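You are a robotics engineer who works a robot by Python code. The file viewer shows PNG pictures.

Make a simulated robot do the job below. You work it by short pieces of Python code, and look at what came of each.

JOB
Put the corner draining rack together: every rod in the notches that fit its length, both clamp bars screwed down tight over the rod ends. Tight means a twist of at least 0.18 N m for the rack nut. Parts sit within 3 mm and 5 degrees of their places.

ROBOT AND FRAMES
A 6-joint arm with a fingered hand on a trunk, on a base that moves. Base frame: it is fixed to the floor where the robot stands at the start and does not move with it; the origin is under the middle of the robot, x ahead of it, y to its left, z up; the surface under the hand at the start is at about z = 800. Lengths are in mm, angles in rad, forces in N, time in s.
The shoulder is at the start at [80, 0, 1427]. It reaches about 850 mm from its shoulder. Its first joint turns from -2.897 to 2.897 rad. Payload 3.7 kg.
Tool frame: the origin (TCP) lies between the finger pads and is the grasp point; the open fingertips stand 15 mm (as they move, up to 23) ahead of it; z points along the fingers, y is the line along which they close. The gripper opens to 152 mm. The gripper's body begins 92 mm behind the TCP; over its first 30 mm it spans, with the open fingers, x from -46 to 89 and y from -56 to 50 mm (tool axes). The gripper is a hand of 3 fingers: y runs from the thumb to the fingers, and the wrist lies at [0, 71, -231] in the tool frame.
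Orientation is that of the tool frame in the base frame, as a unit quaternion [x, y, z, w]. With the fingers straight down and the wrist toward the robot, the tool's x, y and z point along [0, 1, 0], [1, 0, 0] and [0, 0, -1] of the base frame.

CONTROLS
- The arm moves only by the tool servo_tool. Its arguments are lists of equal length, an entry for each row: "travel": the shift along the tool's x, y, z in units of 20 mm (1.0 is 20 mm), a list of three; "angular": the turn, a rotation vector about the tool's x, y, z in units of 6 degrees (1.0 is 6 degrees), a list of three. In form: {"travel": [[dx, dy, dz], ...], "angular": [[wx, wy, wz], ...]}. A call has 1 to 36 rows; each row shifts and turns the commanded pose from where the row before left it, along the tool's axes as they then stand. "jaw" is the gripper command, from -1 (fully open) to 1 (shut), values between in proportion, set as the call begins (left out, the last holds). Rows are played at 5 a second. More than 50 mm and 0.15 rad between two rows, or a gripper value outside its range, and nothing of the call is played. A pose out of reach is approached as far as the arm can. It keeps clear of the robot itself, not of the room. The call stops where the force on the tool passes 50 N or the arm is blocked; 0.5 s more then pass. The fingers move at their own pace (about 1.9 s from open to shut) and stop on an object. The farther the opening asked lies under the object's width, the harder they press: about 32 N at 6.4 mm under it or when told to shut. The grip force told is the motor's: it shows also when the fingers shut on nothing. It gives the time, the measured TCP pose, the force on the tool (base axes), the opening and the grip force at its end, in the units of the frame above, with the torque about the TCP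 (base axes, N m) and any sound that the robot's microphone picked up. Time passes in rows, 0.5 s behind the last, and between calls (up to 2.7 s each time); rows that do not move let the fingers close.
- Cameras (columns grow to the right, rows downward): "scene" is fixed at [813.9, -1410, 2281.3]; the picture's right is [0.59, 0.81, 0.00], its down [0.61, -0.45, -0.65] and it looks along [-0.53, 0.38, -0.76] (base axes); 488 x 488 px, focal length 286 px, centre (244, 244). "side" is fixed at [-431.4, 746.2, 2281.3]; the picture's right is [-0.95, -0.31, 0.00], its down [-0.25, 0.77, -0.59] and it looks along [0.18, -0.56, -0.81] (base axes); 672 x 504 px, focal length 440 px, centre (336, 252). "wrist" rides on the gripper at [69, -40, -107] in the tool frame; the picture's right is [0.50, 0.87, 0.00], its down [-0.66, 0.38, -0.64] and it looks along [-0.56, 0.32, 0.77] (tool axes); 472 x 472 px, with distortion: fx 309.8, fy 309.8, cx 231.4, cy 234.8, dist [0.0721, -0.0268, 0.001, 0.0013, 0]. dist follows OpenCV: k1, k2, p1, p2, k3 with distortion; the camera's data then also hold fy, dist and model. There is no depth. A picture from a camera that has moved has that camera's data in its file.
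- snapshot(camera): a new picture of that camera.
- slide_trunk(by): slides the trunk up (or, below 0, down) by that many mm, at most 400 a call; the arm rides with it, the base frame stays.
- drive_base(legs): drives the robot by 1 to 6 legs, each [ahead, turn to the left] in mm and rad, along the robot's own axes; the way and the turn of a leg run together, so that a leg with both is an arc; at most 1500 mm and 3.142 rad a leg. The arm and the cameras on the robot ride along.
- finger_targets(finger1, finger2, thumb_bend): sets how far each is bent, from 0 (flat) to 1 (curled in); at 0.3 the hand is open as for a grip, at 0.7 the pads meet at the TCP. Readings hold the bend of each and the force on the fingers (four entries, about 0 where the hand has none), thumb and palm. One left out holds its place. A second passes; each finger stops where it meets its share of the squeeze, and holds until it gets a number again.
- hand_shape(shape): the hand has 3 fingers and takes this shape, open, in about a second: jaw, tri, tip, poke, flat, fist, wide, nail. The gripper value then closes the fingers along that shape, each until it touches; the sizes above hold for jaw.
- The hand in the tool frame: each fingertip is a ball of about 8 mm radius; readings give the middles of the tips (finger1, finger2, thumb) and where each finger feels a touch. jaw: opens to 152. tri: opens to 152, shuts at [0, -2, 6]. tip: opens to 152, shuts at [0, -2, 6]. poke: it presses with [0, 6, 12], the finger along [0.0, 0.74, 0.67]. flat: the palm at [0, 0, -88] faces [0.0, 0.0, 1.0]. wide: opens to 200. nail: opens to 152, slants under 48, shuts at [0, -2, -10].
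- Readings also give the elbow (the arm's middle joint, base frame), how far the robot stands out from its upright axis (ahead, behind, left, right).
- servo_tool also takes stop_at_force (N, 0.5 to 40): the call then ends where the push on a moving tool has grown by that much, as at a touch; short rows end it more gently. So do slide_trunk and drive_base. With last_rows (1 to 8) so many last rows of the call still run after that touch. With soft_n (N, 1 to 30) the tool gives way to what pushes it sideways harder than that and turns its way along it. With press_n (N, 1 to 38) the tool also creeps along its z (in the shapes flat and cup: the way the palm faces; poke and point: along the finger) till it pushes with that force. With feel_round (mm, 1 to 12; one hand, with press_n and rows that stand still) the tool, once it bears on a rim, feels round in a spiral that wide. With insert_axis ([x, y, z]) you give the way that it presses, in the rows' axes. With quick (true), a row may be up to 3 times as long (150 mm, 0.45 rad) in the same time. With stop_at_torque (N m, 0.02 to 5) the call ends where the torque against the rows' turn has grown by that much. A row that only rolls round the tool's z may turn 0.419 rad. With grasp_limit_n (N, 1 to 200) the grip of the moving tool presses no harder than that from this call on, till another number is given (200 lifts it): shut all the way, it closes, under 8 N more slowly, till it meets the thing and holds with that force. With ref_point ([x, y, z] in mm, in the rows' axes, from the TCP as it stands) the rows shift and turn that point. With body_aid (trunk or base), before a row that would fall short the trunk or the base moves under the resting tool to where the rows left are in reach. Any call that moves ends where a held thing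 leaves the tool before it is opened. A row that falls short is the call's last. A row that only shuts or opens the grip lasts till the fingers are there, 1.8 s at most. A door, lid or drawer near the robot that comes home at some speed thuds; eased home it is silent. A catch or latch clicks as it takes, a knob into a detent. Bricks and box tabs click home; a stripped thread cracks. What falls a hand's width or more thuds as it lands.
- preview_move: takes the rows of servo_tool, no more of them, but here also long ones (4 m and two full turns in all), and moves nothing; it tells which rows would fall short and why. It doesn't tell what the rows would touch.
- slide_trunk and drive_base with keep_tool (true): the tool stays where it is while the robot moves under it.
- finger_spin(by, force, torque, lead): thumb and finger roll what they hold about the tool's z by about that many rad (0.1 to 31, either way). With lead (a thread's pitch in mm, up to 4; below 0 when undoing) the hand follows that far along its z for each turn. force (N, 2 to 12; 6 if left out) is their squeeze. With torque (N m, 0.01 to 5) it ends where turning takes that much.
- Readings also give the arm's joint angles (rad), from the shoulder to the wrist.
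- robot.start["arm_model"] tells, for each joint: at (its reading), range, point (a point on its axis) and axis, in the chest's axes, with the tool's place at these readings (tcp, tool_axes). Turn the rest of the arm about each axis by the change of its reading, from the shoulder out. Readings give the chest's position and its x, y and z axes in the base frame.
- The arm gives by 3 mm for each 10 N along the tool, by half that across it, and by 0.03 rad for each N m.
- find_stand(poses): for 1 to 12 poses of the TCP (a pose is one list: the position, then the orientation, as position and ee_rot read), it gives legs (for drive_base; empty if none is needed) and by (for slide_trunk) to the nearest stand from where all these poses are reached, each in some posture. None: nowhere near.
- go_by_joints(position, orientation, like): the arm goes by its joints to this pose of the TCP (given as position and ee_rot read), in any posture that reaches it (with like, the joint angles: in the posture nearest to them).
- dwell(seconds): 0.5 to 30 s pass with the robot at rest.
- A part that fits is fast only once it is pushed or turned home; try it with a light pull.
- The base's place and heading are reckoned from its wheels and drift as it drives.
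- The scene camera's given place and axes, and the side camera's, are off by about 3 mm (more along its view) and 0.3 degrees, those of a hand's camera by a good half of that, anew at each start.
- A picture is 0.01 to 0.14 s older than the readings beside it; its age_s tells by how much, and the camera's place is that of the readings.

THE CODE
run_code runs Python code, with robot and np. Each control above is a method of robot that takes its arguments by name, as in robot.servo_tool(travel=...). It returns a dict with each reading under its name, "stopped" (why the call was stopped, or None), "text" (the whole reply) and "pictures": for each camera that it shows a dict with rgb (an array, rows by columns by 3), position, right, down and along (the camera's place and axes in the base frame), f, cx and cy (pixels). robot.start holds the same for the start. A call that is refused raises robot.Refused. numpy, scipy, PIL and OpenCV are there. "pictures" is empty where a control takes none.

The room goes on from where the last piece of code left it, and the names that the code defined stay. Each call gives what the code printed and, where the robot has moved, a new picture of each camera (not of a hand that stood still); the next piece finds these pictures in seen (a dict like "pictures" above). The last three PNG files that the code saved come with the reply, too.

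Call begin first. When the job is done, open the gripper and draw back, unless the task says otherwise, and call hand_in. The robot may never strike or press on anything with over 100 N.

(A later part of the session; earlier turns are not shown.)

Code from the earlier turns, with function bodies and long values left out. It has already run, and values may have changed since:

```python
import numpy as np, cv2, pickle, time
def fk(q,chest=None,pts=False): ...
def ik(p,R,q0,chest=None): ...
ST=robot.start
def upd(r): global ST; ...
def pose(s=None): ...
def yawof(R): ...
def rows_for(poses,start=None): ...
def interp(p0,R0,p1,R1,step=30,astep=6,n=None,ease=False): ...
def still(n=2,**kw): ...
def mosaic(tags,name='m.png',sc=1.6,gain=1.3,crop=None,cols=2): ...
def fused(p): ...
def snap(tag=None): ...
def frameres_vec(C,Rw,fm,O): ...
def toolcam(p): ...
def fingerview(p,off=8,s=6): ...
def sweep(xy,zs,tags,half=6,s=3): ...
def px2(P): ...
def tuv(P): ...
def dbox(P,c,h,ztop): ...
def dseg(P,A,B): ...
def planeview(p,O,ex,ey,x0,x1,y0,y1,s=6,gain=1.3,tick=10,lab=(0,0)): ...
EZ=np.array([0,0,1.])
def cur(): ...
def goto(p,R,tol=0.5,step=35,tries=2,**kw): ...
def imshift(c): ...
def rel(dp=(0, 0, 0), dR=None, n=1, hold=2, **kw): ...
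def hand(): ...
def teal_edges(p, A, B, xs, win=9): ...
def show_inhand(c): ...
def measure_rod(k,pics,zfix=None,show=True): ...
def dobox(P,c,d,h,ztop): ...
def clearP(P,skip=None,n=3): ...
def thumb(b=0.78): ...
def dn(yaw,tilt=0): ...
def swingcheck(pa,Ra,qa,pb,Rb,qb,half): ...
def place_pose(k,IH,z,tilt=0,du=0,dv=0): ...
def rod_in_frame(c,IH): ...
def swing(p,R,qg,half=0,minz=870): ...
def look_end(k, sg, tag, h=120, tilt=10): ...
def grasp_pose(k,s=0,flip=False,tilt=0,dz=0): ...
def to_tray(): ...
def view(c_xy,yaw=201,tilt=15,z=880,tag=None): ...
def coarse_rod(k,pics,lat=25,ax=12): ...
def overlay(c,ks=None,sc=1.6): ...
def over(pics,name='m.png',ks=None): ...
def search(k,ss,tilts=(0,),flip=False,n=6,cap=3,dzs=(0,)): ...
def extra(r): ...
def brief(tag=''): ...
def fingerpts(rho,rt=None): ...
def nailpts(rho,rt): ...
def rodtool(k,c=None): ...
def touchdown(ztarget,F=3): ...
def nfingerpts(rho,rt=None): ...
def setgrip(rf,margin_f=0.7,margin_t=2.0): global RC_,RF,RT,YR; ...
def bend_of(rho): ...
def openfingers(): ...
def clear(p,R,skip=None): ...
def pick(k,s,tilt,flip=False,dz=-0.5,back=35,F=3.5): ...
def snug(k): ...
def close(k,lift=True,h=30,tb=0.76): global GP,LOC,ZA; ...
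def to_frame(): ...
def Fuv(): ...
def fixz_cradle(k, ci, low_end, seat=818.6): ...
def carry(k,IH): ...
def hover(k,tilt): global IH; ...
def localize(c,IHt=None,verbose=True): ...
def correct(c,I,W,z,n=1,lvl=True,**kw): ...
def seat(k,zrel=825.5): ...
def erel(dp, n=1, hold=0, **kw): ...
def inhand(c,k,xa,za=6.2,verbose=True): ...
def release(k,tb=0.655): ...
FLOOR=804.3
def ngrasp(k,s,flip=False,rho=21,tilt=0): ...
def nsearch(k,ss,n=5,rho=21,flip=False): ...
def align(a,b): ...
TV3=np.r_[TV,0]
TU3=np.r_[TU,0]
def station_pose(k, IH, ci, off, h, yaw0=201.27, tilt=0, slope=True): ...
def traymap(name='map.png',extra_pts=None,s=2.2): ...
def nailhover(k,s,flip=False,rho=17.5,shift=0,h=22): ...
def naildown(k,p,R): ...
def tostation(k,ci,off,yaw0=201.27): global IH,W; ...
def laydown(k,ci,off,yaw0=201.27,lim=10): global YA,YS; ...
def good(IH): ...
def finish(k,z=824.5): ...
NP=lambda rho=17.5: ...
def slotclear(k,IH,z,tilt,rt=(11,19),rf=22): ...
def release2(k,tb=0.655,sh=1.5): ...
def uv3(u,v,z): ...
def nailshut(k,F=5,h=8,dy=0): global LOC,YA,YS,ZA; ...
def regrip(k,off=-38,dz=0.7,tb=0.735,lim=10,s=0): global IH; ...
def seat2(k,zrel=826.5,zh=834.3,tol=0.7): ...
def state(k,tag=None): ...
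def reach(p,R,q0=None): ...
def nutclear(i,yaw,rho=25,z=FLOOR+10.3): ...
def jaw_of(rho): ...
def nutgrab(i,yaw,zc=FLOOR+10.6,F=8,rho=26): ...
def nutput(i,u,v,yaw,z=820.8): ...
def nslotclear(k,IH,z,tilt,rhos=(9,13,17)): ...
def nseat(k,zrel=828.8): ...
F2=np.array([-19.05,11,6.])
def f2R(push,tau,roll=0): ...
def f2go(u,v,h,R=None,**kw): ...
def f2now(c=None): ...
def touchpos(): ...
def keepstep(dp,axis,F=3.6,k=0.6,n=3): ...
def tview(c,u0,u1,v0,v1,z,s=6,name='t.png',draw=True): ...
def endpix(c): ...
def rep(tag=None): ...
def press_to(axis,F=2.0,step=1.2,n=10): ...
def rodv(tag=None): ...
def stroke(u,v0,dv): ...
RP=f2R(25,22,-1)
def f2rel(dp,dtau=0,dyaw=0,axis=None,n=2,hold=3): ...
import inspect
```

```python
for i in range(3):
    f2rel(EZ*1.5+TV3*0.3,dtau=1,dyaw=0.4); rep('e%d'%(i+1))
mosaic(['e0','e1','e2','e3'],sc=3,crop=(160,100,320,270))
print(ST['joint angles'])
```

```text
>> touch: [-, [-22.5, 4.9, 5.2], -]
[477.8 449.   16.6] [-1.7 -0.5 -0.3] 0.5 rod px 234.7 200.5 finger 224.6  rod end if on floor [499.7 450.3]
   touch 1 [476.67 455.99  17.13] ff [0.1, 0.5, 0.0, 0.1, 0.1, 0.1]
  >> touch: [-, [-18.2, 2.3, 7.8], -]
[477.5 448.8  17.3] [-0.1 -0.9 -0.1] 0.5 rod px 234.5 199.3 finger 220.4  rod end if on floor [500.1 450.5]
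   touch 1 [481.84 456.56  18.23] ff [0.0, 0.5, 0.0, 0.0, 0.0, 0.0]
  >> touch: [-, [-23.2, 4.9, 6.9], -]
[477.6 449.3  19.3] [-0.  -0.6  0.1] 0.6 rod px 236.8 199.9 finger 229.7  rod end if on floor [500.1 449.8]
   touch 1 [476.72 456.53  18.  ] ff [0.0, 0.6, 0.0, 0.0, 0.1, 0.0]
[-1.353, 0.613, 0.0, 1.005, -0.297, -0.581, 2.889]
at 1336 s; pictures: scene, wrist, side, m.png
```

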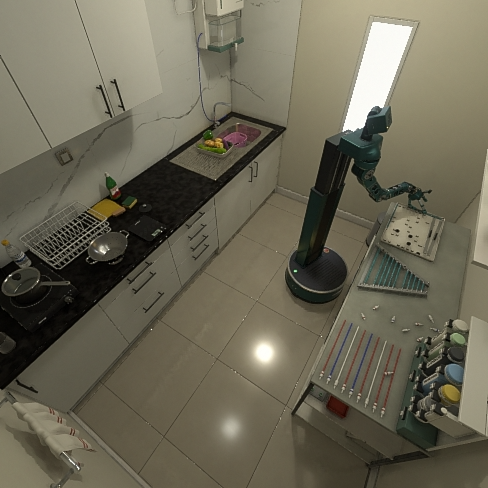

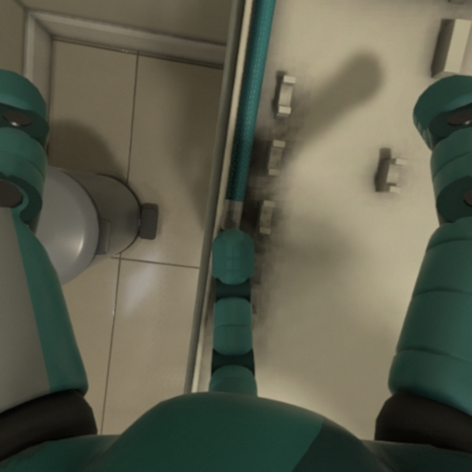

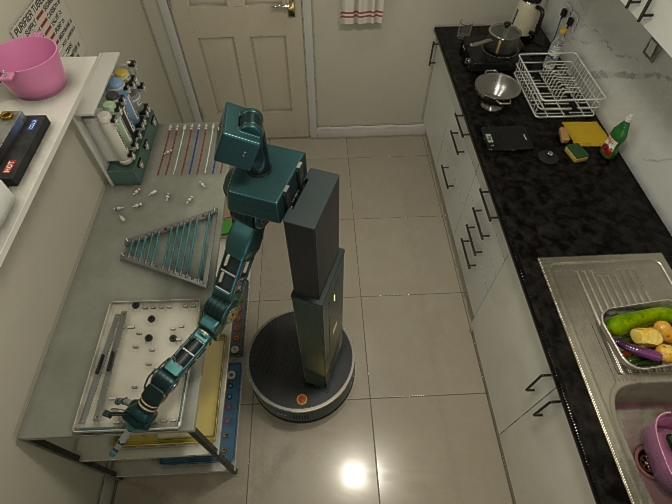

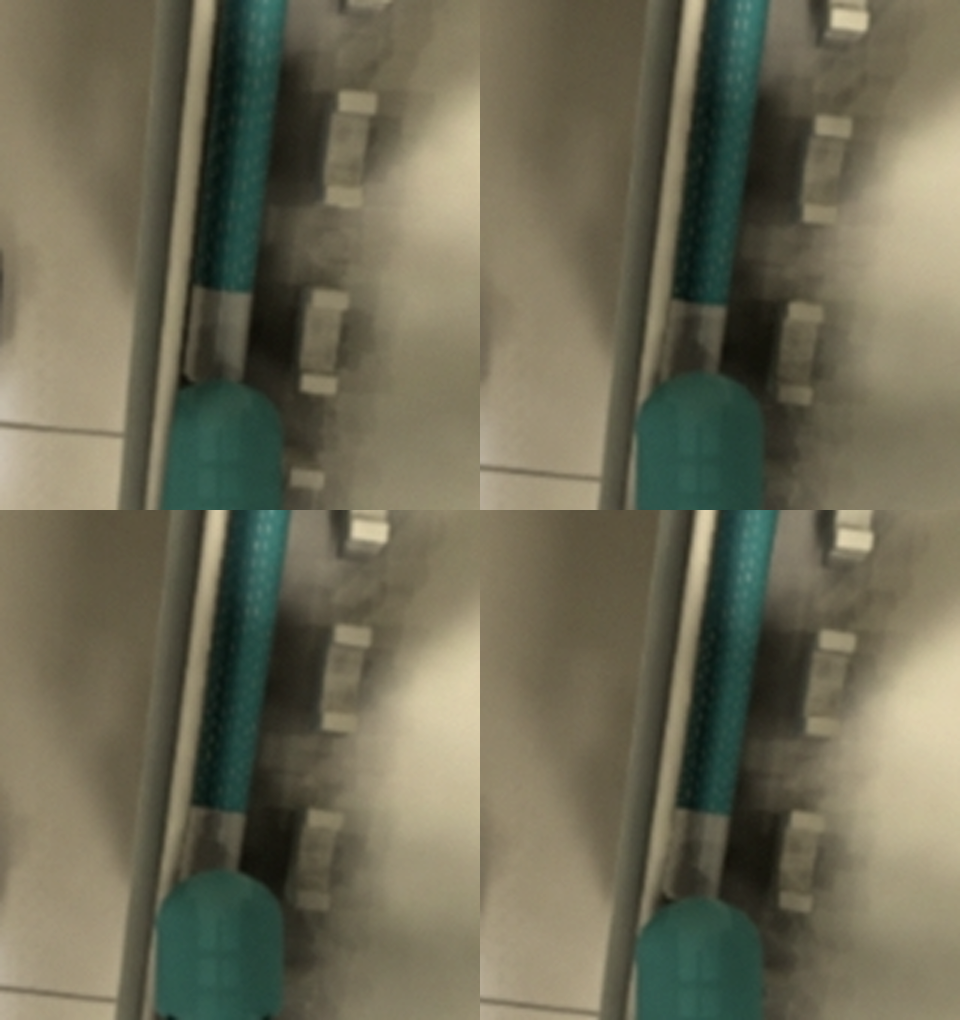

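```python
f2rel(-TV3*2+EZ*4-TU3*2); 
for i in range(8):
    r=still(1); c=snap('w%d'%i); print(endpix(c)[:36],ST['fingertips'][1],ST['bend'],ST['finger forces'],ST['finger_force'])
print(F2)
mosaic(['w%d'%i for i in range(8)],sc=2,crop=(180,180,290,400),cols=8)
```

```text
rod px 232.5 194.5 finger 226.8  rod [-19.4, 10.9, 7.5] [0.3, 0.63, 0.3] [0.0, 0.0, 0.1, 0.0, 0.0, 0.1] 0.1
rod px 232.7 194.5 finger 226.9  rod [-19.4, 10.9, 7.5] [0.3, 0.63, 0.3] [0.1, 0.1, 0.0, 0.0, 0.0, 0.1] 0.1
rod px 232.9 194.5 finger 226.8  rod [-19.4, 10.9, 7.5] [0.3, 0.63, 0.3] [0.0, 0.0, 0.0, 0.1, 0.0, 0.0] 0.1
rod px 233.0 194.5 finger 226.9  rod [-19.4, 10.9, 7.5] [0.3, 0.63, 0.3] [0.0, 0.0, 0.0, 0.0, 0.1, 0.0] 0.1
rod px 233.0 194.4 finger 226.8  rod [-19.4, 10.9, 7.5] [0.3, 0.63, 0.3] [0.0, 0.1, 0.1, 0.0, 0.1, 0.1] 0.1
rod px 232.7 194.4 finger 226.7  rod [-19.4, 10.9, 7.5] [0.3, 0.63, 0.3] [0.0, 0.1, 0.0, 0.1, 0.1, 0.1] 0.0
rod px 232.7 194.5 finger 226.8  rod [-19.4, 10.9, 7.5] [0.3, 0.63, 0.3] [0.1, 0.0, 0.1, 0.0, 0.0, 0.0] 0.1
rod px 232.9 194.5 finger 226.9  rod [-19.4, 10.9, 7.5] [0.3, 0.63, 0.3] [0.0, 0.0, 0.0, 0.1, 0.1, 0.0] 0.1
[-19.05  11.     6.  ]
at 1339 s; pictures: scene, wrist, side, m.png
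```

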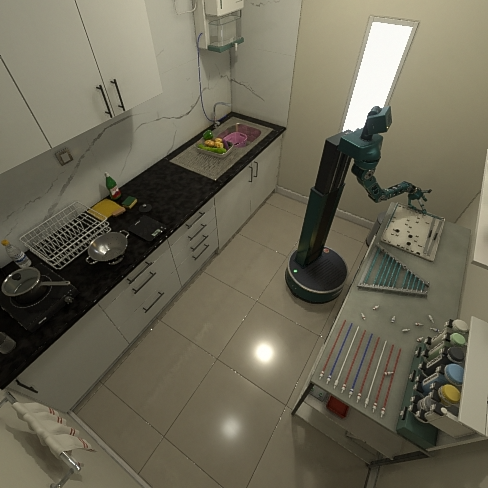

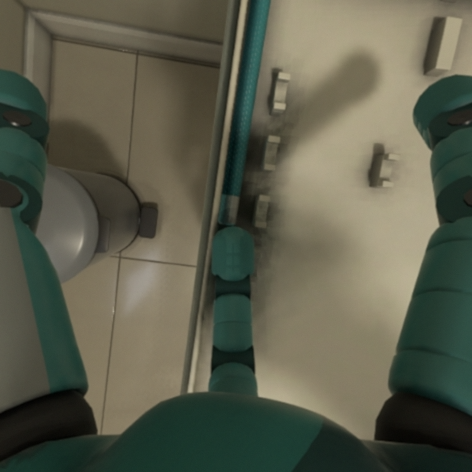

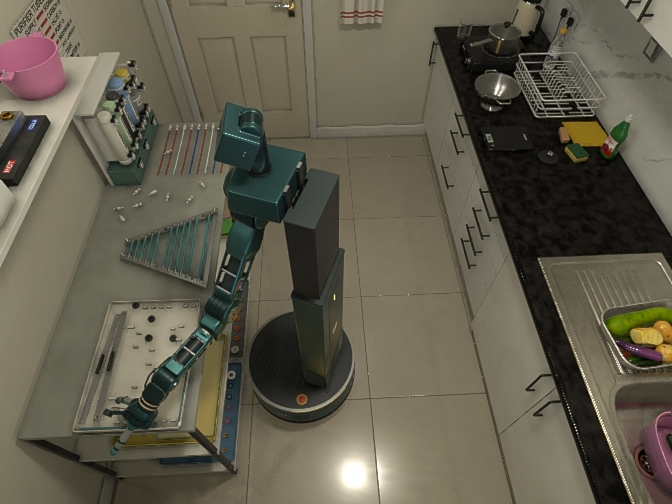

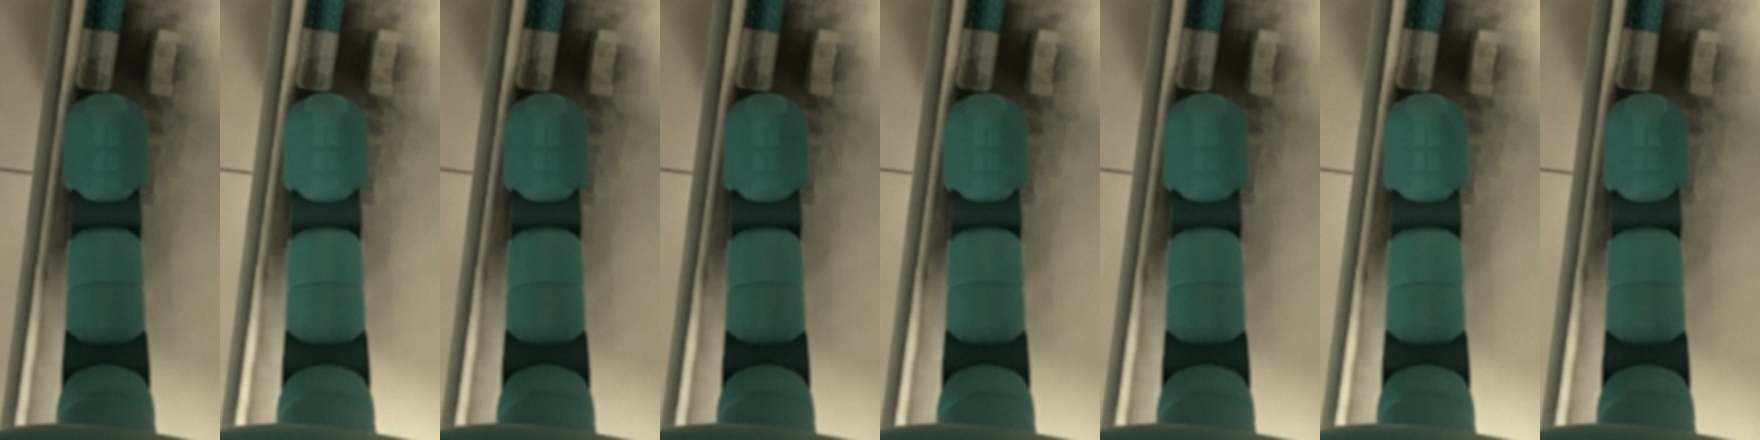

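```python
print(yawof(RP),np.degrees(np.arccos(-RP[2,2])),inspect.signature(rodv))
f2rel(EZ*4)
f2go(510,447.3,27); c=rep('s0')
stroke(510,447.3,-5.5); c=rep('s1')
f2go(472,447,24); c=rep('s2'); print(ST['joint angles'])
mosaic(['s0','s1','s2'],sc=2,crop=(130,0,340,300),cols=3)
```

```text
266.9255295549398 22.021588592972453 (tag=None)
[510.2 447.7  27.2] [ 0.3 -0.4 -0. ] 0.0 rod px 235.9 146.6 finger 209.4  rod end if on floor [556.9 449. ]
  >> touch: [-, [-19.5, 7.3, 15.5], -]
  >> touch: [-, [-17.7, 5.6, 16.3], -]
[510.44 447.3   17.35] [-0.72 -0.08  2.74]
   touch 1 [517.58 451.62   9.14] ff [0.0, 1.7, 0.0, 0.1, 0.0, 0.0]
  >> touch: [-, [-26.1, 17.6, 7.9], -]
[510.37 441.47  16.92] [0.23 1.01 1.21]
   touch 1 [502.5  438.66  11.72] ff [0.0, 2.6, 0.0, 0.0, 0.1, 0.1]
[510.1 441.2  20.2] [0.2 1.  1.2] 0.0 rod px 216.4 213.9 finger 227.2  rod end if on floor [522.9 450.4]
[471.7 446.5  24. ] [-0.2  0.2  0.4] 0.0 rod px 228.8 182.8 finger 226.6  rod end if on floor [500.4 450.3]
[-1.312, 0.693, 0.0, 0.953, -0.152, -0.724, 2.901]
at 1353 s; pictures: scene, wrist, side, m.png
```

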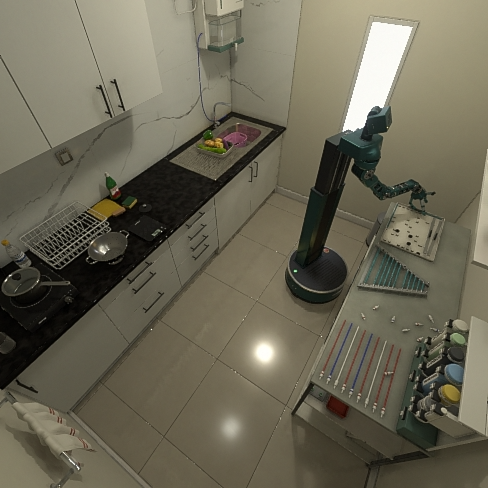

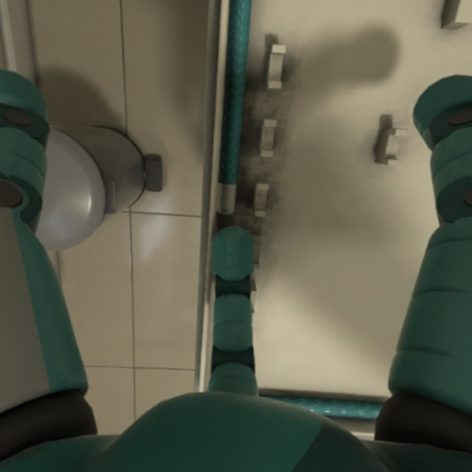

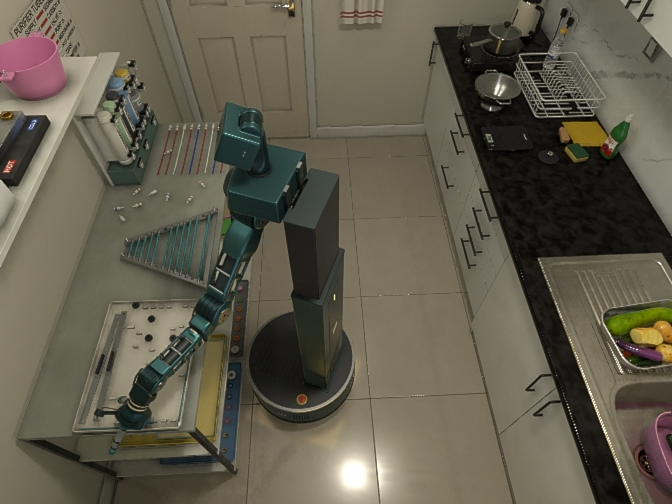

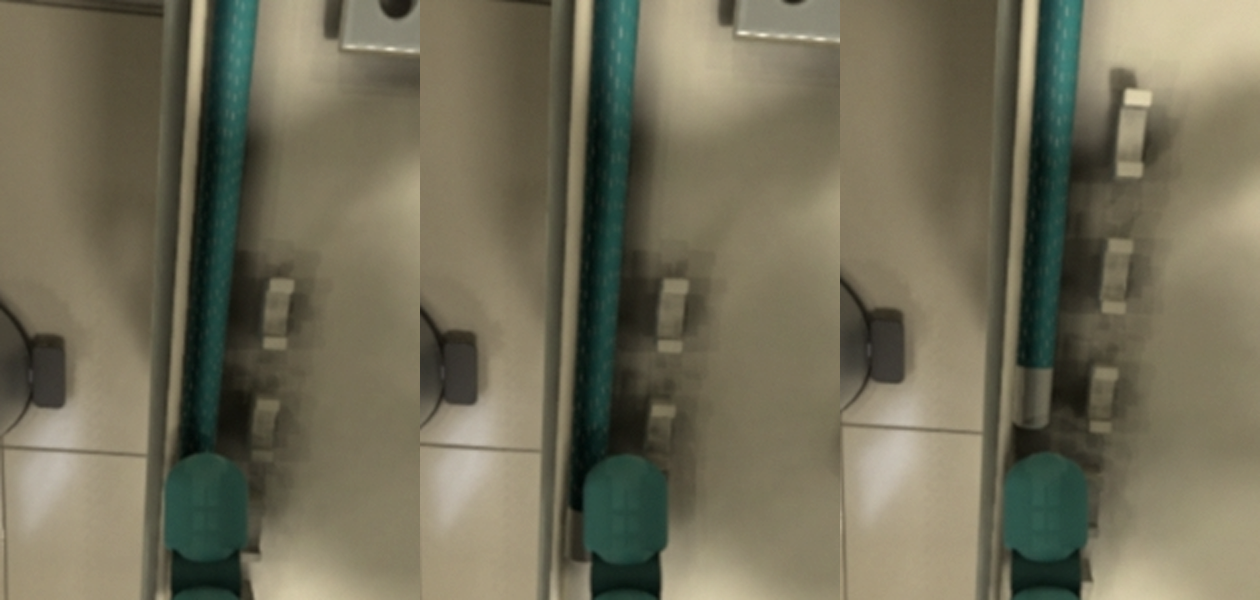

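```python
def pmove(dp,axis,F,n=4,pre=0,hold=0,dR=None,**kw):
    # relative move that keeps a push F along a base axis
    p0,R0=pose(); R1=R0 if dR is None else dR@R0
    T,A=rows_for(interp(p0,R0,p0+np.array(dp,float),R1,n=n),(p0,R0)); Z=[[0,0,0]]
    r=upd(robot.servo_tool(travel=Z*pre+T+Z*hold,angular=Z*pre+A+Z*hold,press_n=F,insert_axis=[float(x) for x in R0.T@axis],**kw)); extra(r); return r
print(reach(uv3(583,447.3,FLOOR+17)-RP@F2,RP))
f2go(583,447.3,27); c=rep('s0'); f2go(583,447.3,19.5,step=3); rep()
pmove((0,0,0),-EZ,2,n=1,hold=4); rep()
pmove(-TV3*7.5-EZ*1.2,-EZ,2,n=10,hold=2); rep('s1')
erel((0,0,6),n=2,hold=1)
f2go(472,447,24); c=rep('s2')
mosaic(['s0','s1','s2'],sc=2,crop=(130,0,340,300),cols=3)
```

```text
(26.0, array([-1.15,  1.03,  0.  ,  0.24,  0.17, -0.27,  2.53]))
Traceback (most recent call last):
  File "code174", line 7, in <module>
    f2go(583,447.3,27); c=rep('s0'); f2go(583,447.3,19.5,step=3); rep()
    ~~~~^^^^^^^^^^^^^^
  File "code153", line 8, in f2go
    R=RP if R is None else R; return goto(uv3(u,v,FLOOR+h)-R@F2,R,**kw)
                                     ~~~~^^^^^^^^^^^^^^^^^^^^^^^^^^^^^^
  File "code28", line 20, in goto
    if w>1.0 or dq>0.6: raise Exception('path bad %s %s %s'%(w,dq,q))
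                        ^^^^^^^^^^^^^^^^^^^^^^^^^^^^^^^^^^^^^^^^^^^^^
Exception: path bad 22.3773175902239 0.32021309858698555 [-1.15  1.04  0.    0.24  0.14 -0.3   2.55]
at 1353 s; pictures: none, as the robot has not moved
```

```python
for u in (537,575):
  for push,tau in ((26,22),(28,30),(30,36),(32,42),(35,45)):
    R=f2R(push,tau,-1); print(u,push,tau,reach(uv3(u,447.3,FLOOR+17)-R@F2,R))
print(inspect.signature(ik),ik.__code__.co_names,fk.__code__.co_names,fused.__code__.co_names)
```

```text
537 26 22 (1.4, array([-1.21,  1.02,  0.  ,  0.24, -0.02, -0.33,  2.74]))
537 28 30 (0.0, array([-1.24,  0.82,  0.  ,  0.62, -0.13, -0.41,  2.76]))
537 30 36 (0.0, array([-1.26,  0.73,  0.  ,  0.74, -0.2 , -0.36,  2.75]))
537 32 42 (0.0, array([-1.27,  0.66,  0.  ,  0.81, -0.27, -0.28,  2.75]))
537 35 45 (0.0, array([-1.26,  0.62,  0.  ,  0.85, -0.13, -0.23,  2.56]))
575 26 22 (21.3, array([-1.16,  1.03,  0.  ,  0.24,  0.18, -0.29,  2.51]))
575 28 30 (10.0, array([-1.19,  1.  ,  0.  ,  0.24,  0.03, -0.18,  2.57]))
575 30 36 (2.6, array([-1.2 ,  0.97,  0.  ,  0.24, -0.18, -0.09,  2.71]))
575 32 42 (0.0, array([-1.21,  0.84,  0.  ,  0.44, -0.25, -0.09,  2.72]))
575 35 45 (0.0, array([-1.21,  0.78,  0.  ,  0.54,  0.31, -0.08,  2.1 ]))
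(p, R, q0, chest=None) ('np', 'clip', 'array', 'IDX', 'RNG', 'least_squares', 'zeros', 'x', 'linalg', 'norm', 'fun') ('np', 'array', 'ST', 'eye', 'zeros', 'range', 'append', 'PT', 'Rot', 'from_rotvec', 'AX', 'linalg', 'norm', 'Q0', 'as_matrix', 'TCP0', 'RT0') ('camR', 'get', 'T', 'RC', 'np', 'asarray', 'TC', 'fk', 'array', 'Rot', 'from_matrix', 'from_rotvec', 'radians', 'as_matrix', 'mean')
at 1353 s; pictures: none, as the robot has not moved
```

```python
RS=f2R(27,27,-1); print(reach(uv3(540,447.3,FLOOR+17)-RS@F2,RS))
f2go(540,447.6,27,RS); c=rep('s0'); f2go(540,447.6,19.5,RS,step=3); rep()
pmove((0,0,0),-EZ,2,n=1,hold=4); rep()
pmove(-TV3*6-EZ*1.0,-EZ,2,n=8,hold=2); rep('s1')
erel((0,0,6),n=2,hold=1)
f2go(472,447,24); c=rep('s2')
mosaic(['s0','s1','s2'],sc=2,crop=(130,0,340,300),cols=3)
```

```text
(0.0, array([-1.23,  0.89,  0.  ,  0.49, -0.1 , -0.39,  2.76]))
[539.4 447.7  26.5] [ 0.1 -0.   0.4] 0.0 rod px 239.0 148.0 finger 209.0  rod end if on floor [586.9 449.2]
[539.8 447.9  19.7] [ 0.3  0.1 -0.2] 0.2 rod px 239.2 146.9 finger 208.0  rod end if on floor [587.6 449.7]
  >> touch: [-, [-22.8, 9.2, 11.5], -]
[541.1 448.6  17.2] [ 0.  -0.3  0.8] 2.0 rod px 239.2 147.4 finger 209.2  rod end if on floor [588.6 450.4]
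   touch 1 [541.17 451.96  11.18] ff [0.0, 2.0, 0.0, 0.0, 0.0, 0.0]
  >> touch: [-, [-26.0, 21.0, 4.6], -]
[540.7 442.2  18.4] [0.9 1.9 2.1] 3.6 rod px 232.7 130.3 finger 229.9  rod end if on floor [595.7 448. ]
   touch 1 [530.84 435.97  14.73] ff [0.1, 3.6, 0.0, 0.1, 0.0, 0.0]
[471.  447.1  24.4] [0.4 0.2 0.1] 0.0 rod px 232.8 183.6 finger 226.7  rod end if on floor [499.5 448.7]
at 1363 s; pictures: scene, wrist, side, m.png
```

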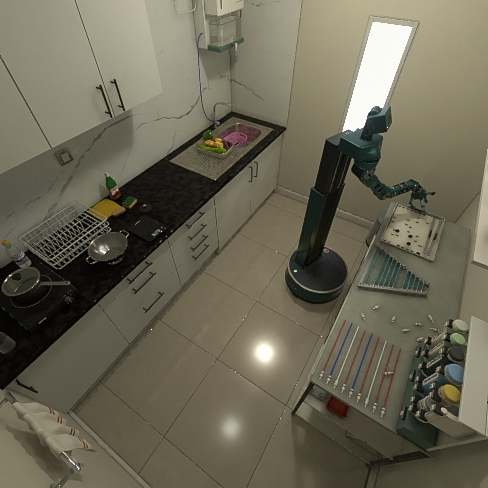

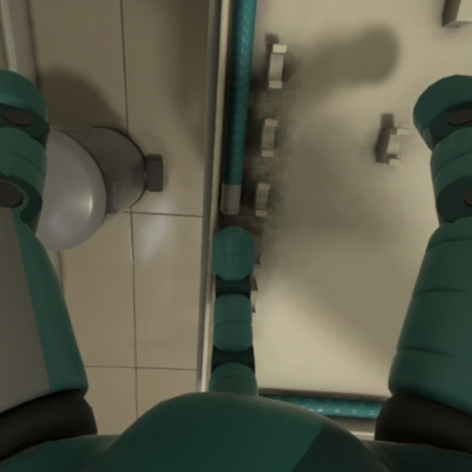

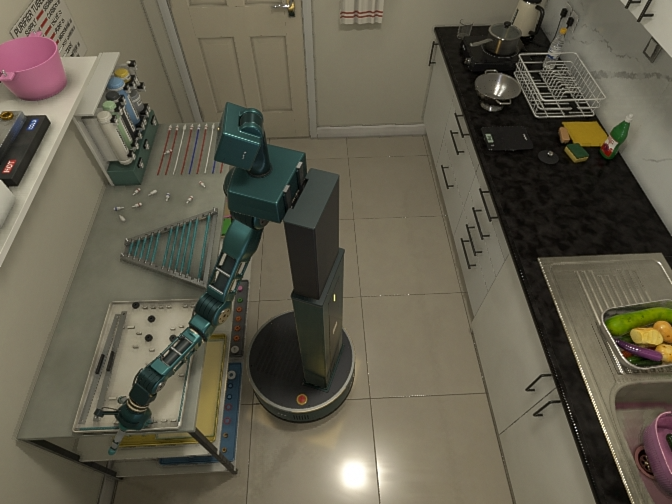

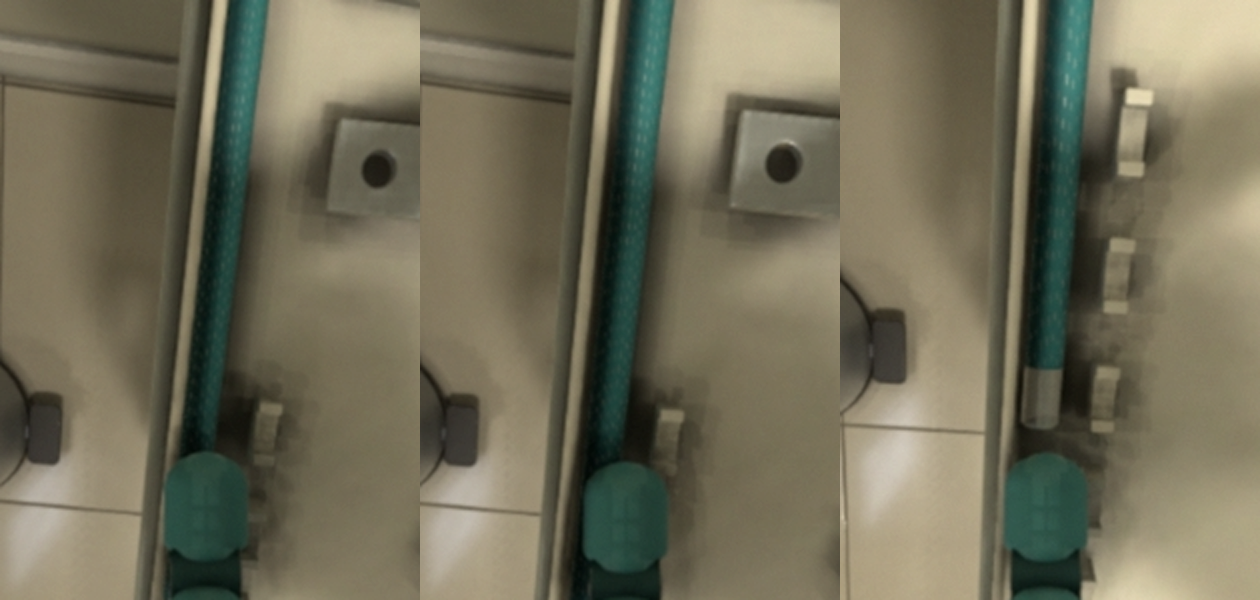

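```python
f2go(543,447.6,27,RS); f2go(543,447.6,19.5,RS,step=3); rep()
pmove((0,0,0),-EZ,2,n=1,hold=4); rep('s0')
pmove(-TV3*4.2-EZ*0.5,-EZ,2,n=6,hold=2); rep('s1')
erel((0,0,6),n=2,hold=1)
f2go(472,447,24); c=rep('s2')
mosaic(['s0','s1','s2'],sc=2,crop=(130,0,340,300),cols=3)
```

```text
[543.5 447.5  18.6] [-0.   0.1  0.1] 0.1 rod px 236.6 186.8 finger 208.4  rod end if on floor [571.9 448.5]
  >> touch: [-, [-21.9, 11.2, 12.0], -]
[543.1 448.3  17. ] [ 0.  -0.2  1.3] 4.1 rod px 243.1 146.6 finger 209.5  rod end if on floor [591.1 448.2]
   touch 1 [543.41 449.48  10.45] ff [0.0, 4.1, 0.1, 0.0, 0.0, 0.1]
  >> touch: [-, [-26.2, 22.3, 3.1], -]
[543.7 442.9  17. ] [-0.   0.3  1. ] 1.5 rod px 237.8 136.8 finger 210.0  rod end if on floor [596. 446.]
   touch 1 [532.54 435.53  14.3 ] ff [0.0, 1.5, 0.0, 0.1, 0.1, 0.0]
[473.  448.   24.3] [ 0.  -0.1 -0.2] 0.0 rod px 237.7 186.3 finger 227.3  rod end if on floor [500.2 446.9]
at 1374 s; pictures: scene, wrist, side, m.png
```

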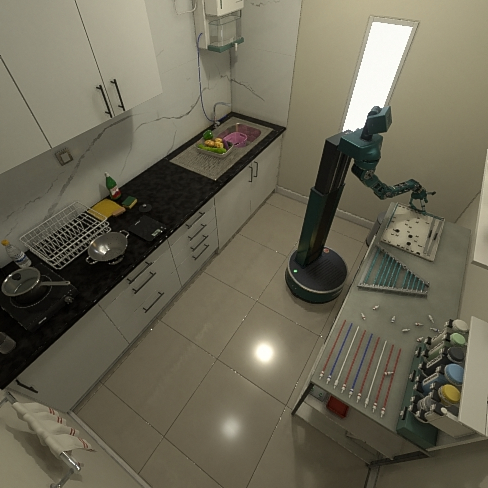

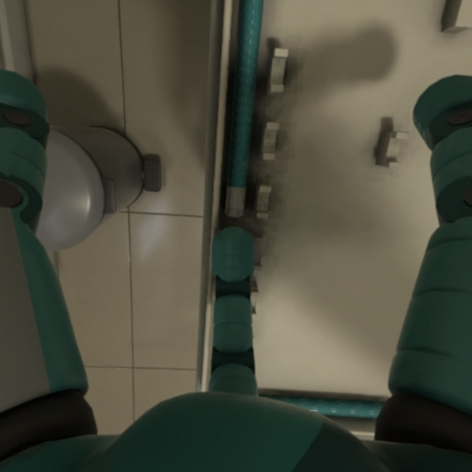

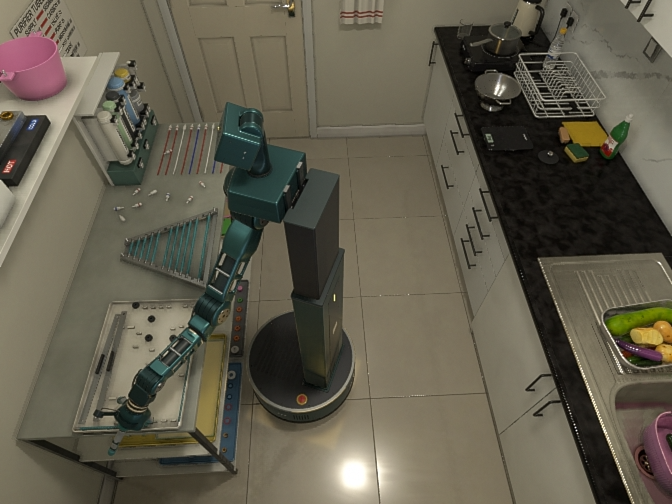

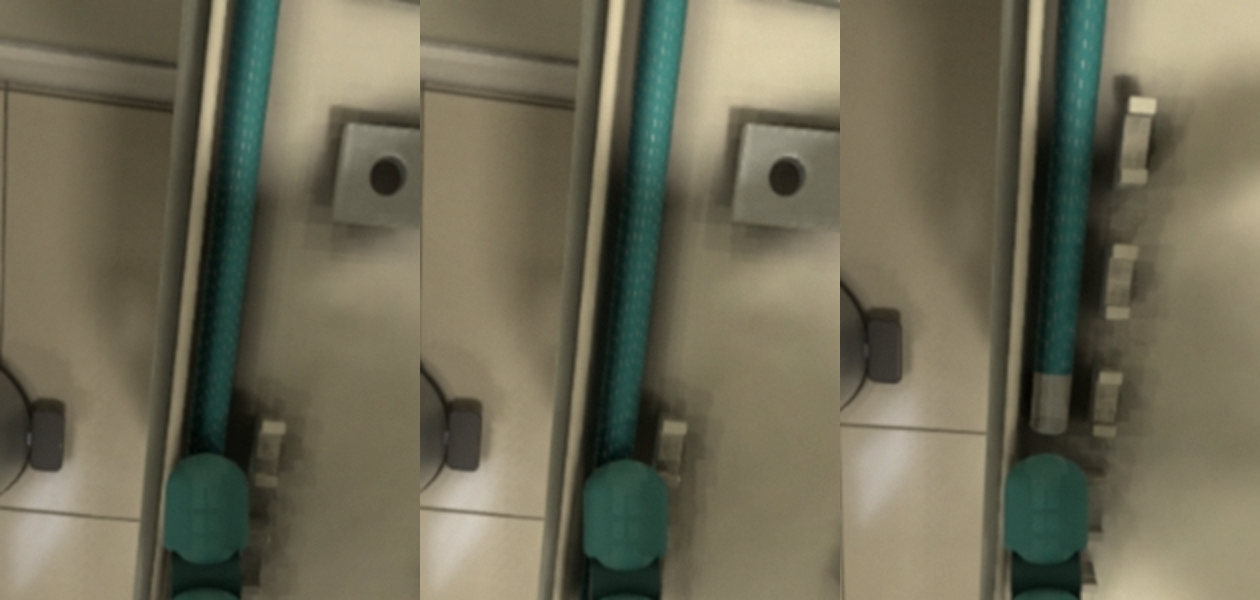

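```python
f2go(472.5,446.7,14,step=5); rep()
f2go(473,446.7,8.8,step=2); c=rep('e0')
still(1,grasp_limit_n=4)
r=upd(robot.finger_targets(finger2=0.67)); extra(r); hand(); print(ST['bend'])
for i in range(3): still(3); rep('e%d'%(i+1)); print(ST['bend'],ST['fingertips'][1])
mosaic(['e0','e1','e2','e3'],sc=3,crop=(160,100,320,270))
```

```text
[472.9 446.2  13.7] [0.3 0.2 0.3] 0.1 rod px 234.1 190.4 finger 226.1  rod end if on floor [499.7 447.3]
[472.6 446.2   8.7] [-0.5  0.2  0.8] 1.7 rod px 235.1 190.5 finger 223.5  rod end if on floor [500.2 447.1]
   touch 1 [477.61 451.05  -0.43] ff [0.0, 1.7, 0.0, 0.0, 0.0, 0.1]
  >> touch: [-, [-20.7, 6.1, 15.8], -]
  >> touch: [-, [-26.5, 24.8, -7.9], -]
   tips [[72.6, 41.6, 5.9], [-16.0, 9.1, 5.2], [-0.7, -90.3, 5.2]] ff [0.0, 0.8, 0.0, 0.0, 0.1, 0.1] gap 136.4 gf 1.2 meanF [-0.4, 0.52, 0.26]
[0.3, 0.65, 0.3]
  >> touch: [-, [-9.9, 6.7, 9.3], -]
[472.2 446.4   7.7] [-0.6  0.3 -0.2] 1.2 rod px 235.4 189.8 finger 222.7  rod end if on floor [500.4 447.2]
   touch 1 [482.81 446.25   8.51] ff [0.1, 1.2, 0.0, 0.0, 0.0, 0.0]
[0.3, 0.65, 0.3] [-16.0, 9.1, 5.2]
  >> touch: [-, [-9.6, 6.4, 9.4], -]
[472.3 446.4   7.7] [-1.1  0.6  0. ] 1.1 rod px 235.1 189.8 finger 222.7  rod end if on floor [500.4 447.3]
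   touch 1 [483.28 446.37   8.57] ff [0.0, 1.1, 0.0, 0.0, 0.0, 0.0]
[0.3, 0.65, 0.3] [-16.0, 9.1, 5.2]
  >> touch: [-, [-10.7, 5.6, 8.6], -]
[472.3 446.4   7.7] [-1.   0.2 -0.2] 1.2 rod px 234.9 189.9 finger 222.8  rod end if on floor [500.4 447.4]
   touch 1 [482.38 447.56   9.08] ff [0.1, 1.2, 0.1, 0.0, 0.0, 0.0]
[0.3, 0.65, 0.3] [-16.0, 9.1, 5.2]
at 1382 s; pictures: scene, wrist, side, m.png
```

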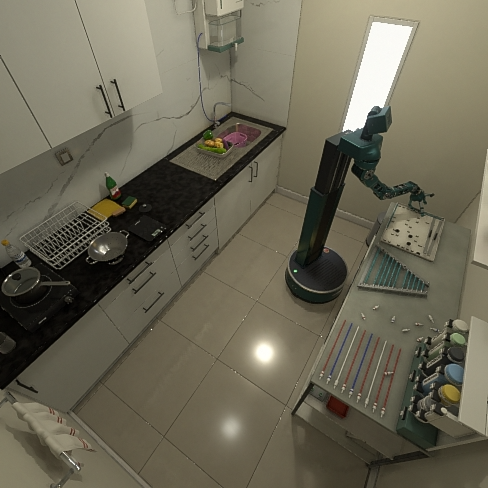

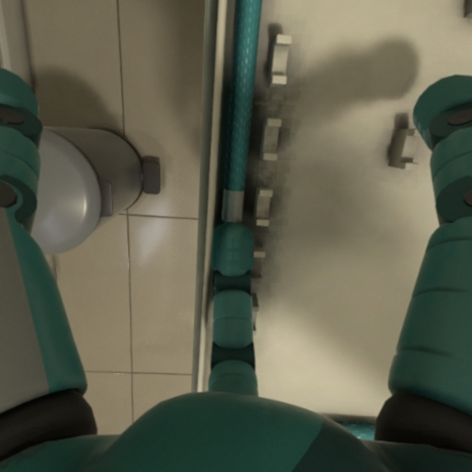

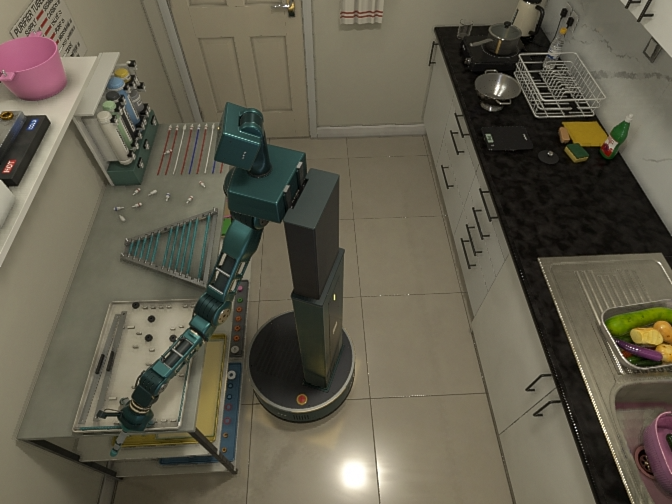

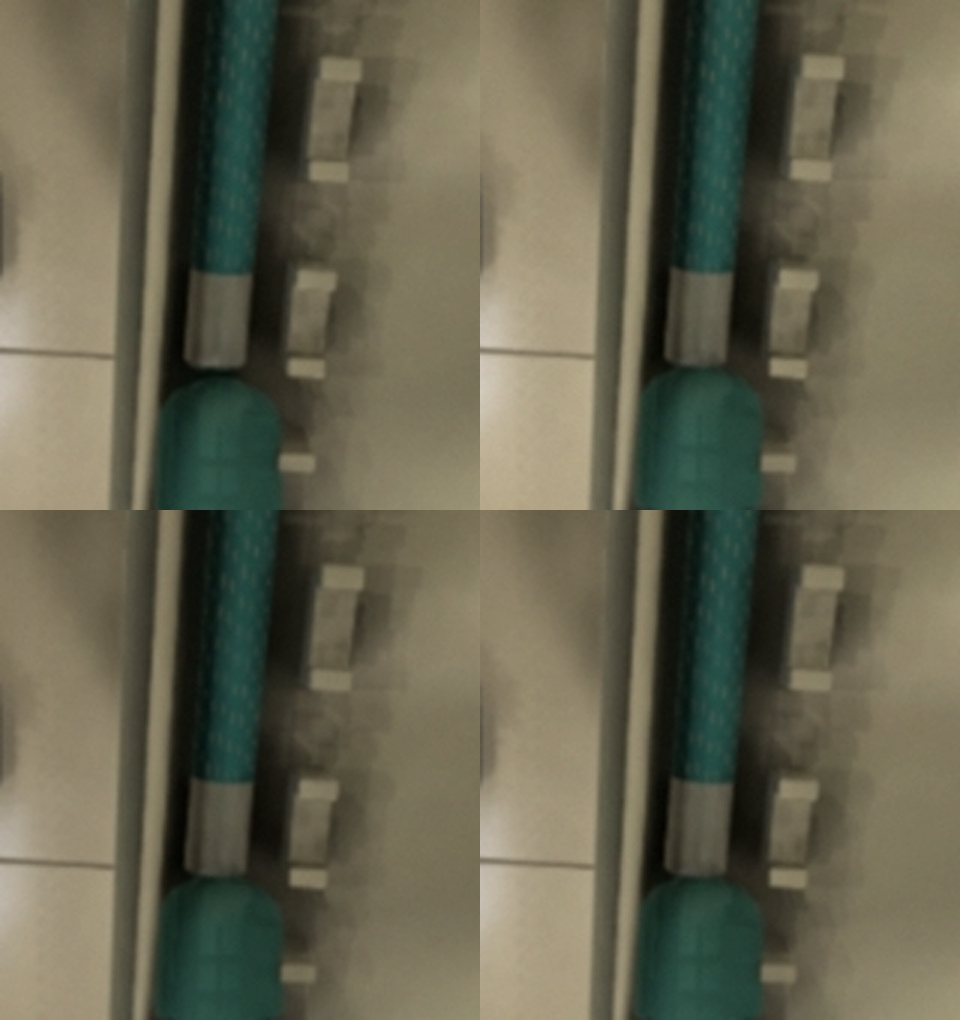

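```python
still(1,grasp_limit_n=8)
r=upd(robot.finger_targets(finger2=0.68)); extra(r); hand(); print(ST['bend'])
for i in range(2): still(3); rep('e%d'%(i)); print(ST['bend'],ST['fingertips'][1],ST['finger_force'])
```

```text
>> touch: [-, [-9.7, 5.9, 9.3], -]
  >> touch: [-, [-9.4, 5.2, 11.8], -]
   tips [[72.6, 41.6, 5.9], [-13.7, 8.5, 8.5], [-0.7, -90.3, 5.2]] ff [0.0, 4.5, 0.0, 0.0, 0.0, 0.1] gap 136.5 gf 1.7 meanF [-2.87, -1.15, 1.03]
[0.3, 0.65, 0.3]
  >> touch: [-, [-9.7, 5.8, 10.8], -]
[470.5 445.7   8. ] [-3.4 -0.1  1.2] 3.8 rod px 235.2 186.0 finger 217.6  rod end if on floor [500.4 446.7]
   touch 1 [482.19 446.24   7.6 ] ff [0.0, 3.8, 0.0, 0.1, 0.0, 0.2]
[0.3, 0.65, 0.3] [-13.7, 8.5, 8.5] 1.5
  >> touch: [-, [-9.5, 5.3, 10.7], -]
[470.6 445.8   8.1] [-3.3  0.1  0.4] 3.8 rod px 235.1 186.0 finger 217.6  rod end if on floor [500.5 446.8]
   touch 1 [482.6  446.75   7.95] ff [0.0, 3.8, 0.0, 0.0, 0.0, 0.0]
[0.3, 0.65, 0.3] [-13.7, 8.5, 8.5] 1.8
at 1384 s; pictures: scene, wrist, side
```

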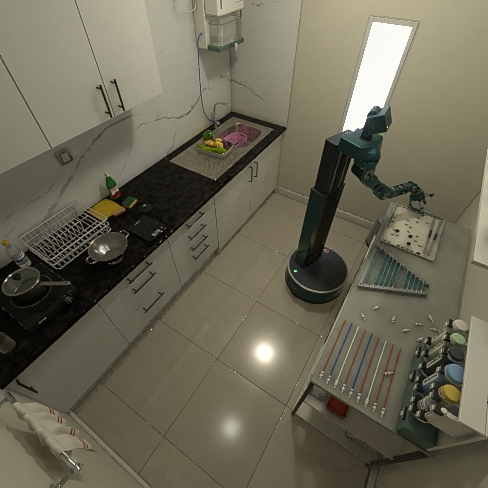

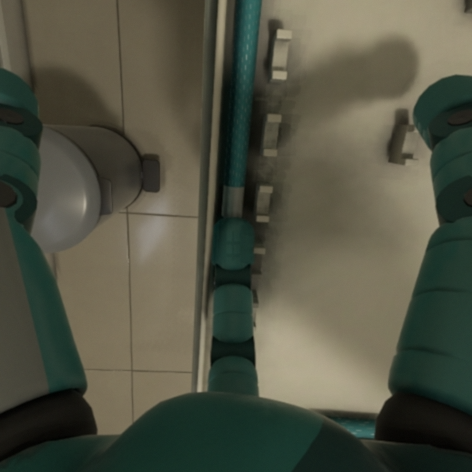

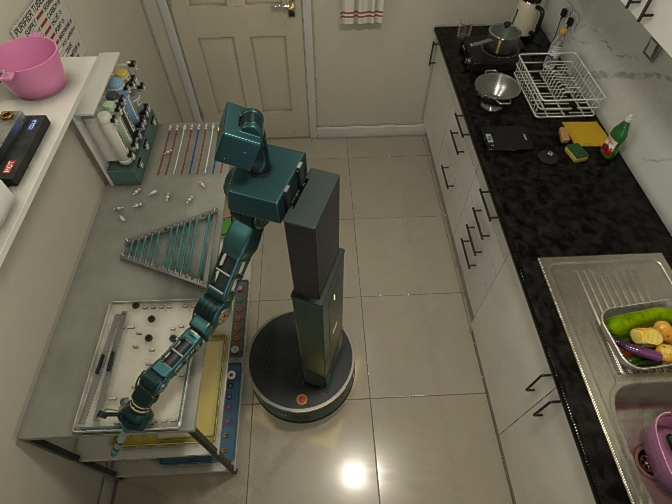

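```python
for i in range(4):
    f2rel(EZ*2+TU3*0.1,n=2,hold=2); rep('e%d'%i); print(ST['bend'],ST['fingertips'][1],ST['finger_force'])
mosaic(['e0','e1','e2','e3'],sc=3,crop=(160,100,320,270))
```

```text
>> touch: [-, [-8.7, 6.2, 11.3], -]
[470.1 446.5   9.5] [-3.5  0.   0.4] 3.3 rod px 235.3 186.4 finger 217.7  rod end if on floor [499.6 447.4]
   touch 1 [482.67 446.33   8.92] ff [0.1, 3.3, 0.0, 0.1, 0.1, 0.0]
[0.3, 0.65, 0.3] [-13.7, 8.5, 8.5] 1.9
  >> touch: [-, [-8.2, 5.8, 11.0], -]
[471.1 445.3  11.3] [-3.2  0.3 -0.5] 3.2 rod px 234.7 186.4 finger 217.7  rod end if on floor [500.3 446.4]
   touch 1 [484.12 445.2   11.2 ] ff [0.0, 3.2, 0.1, 0.1, 0.0, 0.1]
[0.3, 0.65, 0.3] [-13.7, 8.5, 8.5] 2.3
  >> touch: [-, [-8.5, 6.0, 10.6], -]
[470.9 445.1  13.5] [-3.8 -0.2 -0.3] 3.4 rod px 234.1 186.5 finger 217.8  rod end if on floor [499.7 446.4]
   touch 1 [483.44 445.    13.62] ff [0.0, 3.4, 0.1, 0.0, 0.0, 0.0]
[0.3, 0.65, 0.3] [-13.7, 8.5, 8.5] 2.1
  >> touch: [-, [-8.7, 7.3, 10.7], -]
[470.8 445.3  15.4] [-3.5 -0.5 -0. ] 3.2 rod px 233.3 186.3 finger 217.8  rod end if on floor [499.3 446.9]
   touch 1 [482.72 444.05  15.16] ff [0.1, 3.2, 0.0, 0.1, 0.0, 0.0]
[0.3, 0.65, 0.3] [-13.7, 8.5, 8.5] 1.7
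at 1388 s; pictures: scene, wrist, side, m.png
```

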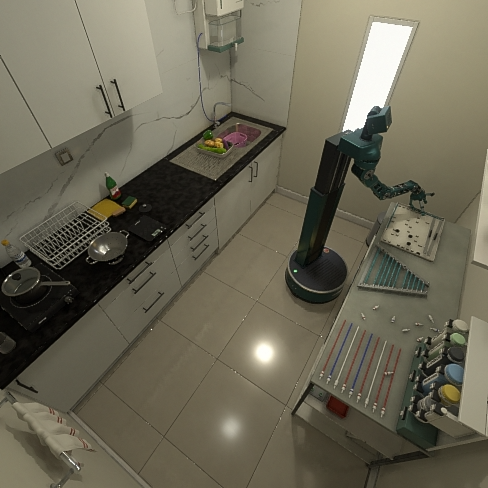

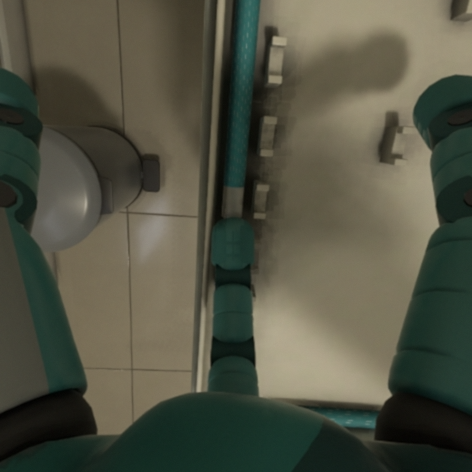

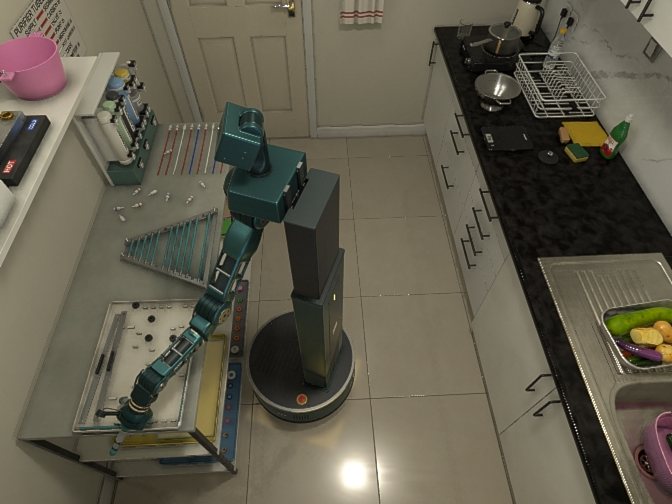

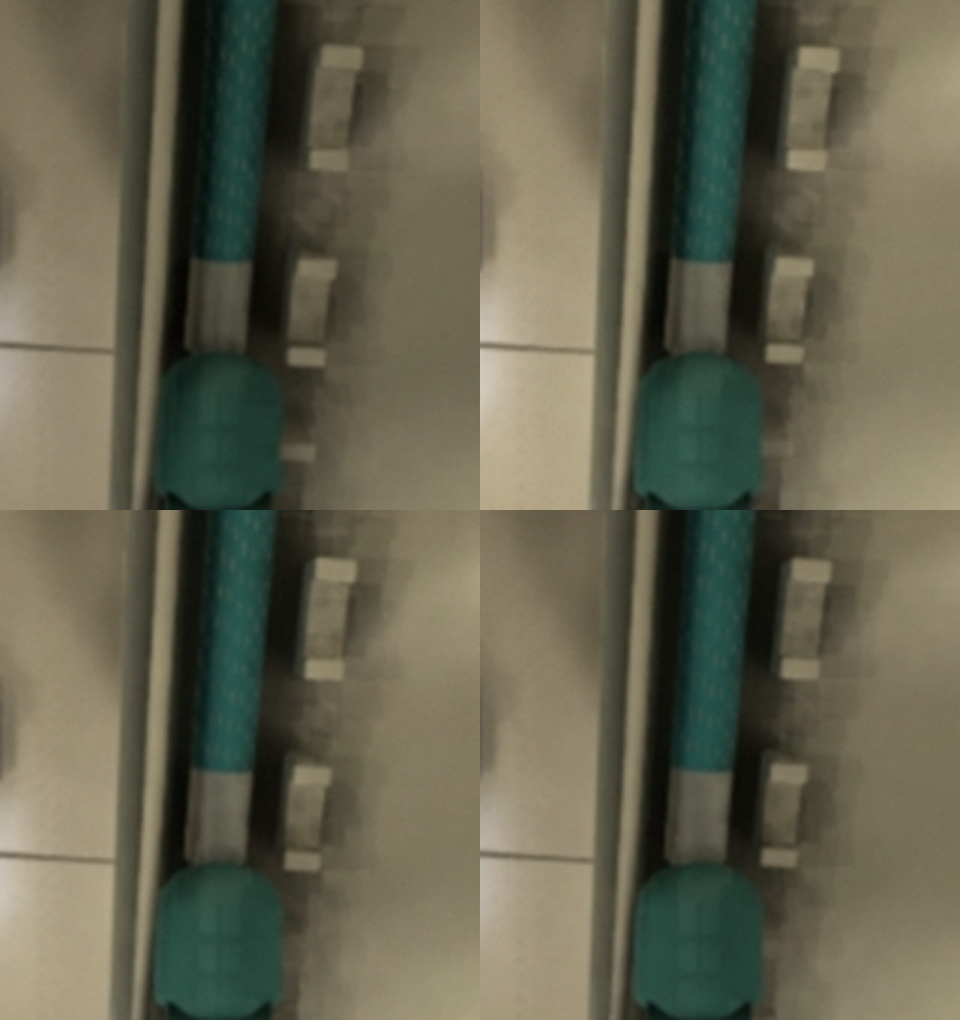

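```python
h=7.5
for i in range(4):
    dh=5.4; du=((h+dh)**2-h**2)/400; h+=dh
    f2rel(EZ*dh+TU3*(du+0.1),n=4,hold=2); rep('e%d'%i); print(ST['bend'],ST['fingertips'][1],ST['finger_force'])
mosaic(['e0','e1','e2','e3'],sc=2,crop=(130,0,340,270)); print(ST['joint angles'])
```

```text
>> touch: [-, [-9.1, 6.3, 11.0], -]
[471.9 445.9  21.2] [-3.4 -0.2 -0.3] 3.3 rod px 233.3 186.4 finger 217.9  rod end if on floor [499.4 447.3]
   touch 1 [483.93 445.81  20.74] ff [0.0, 3.3, 0.0, 0.0, 0.0, 0.0]
[0.3, 0.65, 0.3] [-13.7, 8.5, 8.5] 1.7
  >> touch: [-, [-9.7, 5.0, 11.1], -]
[471.9 445.8  26.7] [-2.9  0.2 -0. ] 3.1 rod px 233.5 186.1 finger 217.9  rod end if on floor [498.6 446.9]
   touch 1 [484.03 447.11  26.14] ff [0.1, 3.1, 0.0, 0.1, 0.0, 0.0]
[0.3, 0.65, 0.3] [-13.7, 8.5, 8.5] 1.7
  >> touch: [-, [-8.9, 6.2, 11.2], -]
[472.5 446.4  31.6] [-3.7 -0.2  0.3] 3.6 rod px 233.7 186.3 finger 217.9  rod end if on floor [498.4 447.2]
   touch 1 [484.83 446.33  30.97] ff [0.0, 3.6, 0.0, 0.0, 0.0, 0.0]
[0.3, 0.65, 0.3] [-13.7, 8.5, 8.5] 2.6
  >> touch: [-, [-9.4, 6.2, 12.3], -]
[473.7 446.7  37.2] [-3.3  0.2  0.3] 3.0 rod px 234.1 185.8 finger 217.9  rod end if on floor [498.9 447.1]
   touch 1 [486.01 446.77  35.43] ff [0.1, 3.0, 0.0, 0.0, 0.1, 0.0]
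[0.3, 0.65, 0.3] [-13.7, 8.5, 8.5] 0.7
[-1.309, 0.698, 0.0, 0.993, -0.141, -0.771, 2.885]
at 1393 s; pictures: scene, wrist, side, m.png
```

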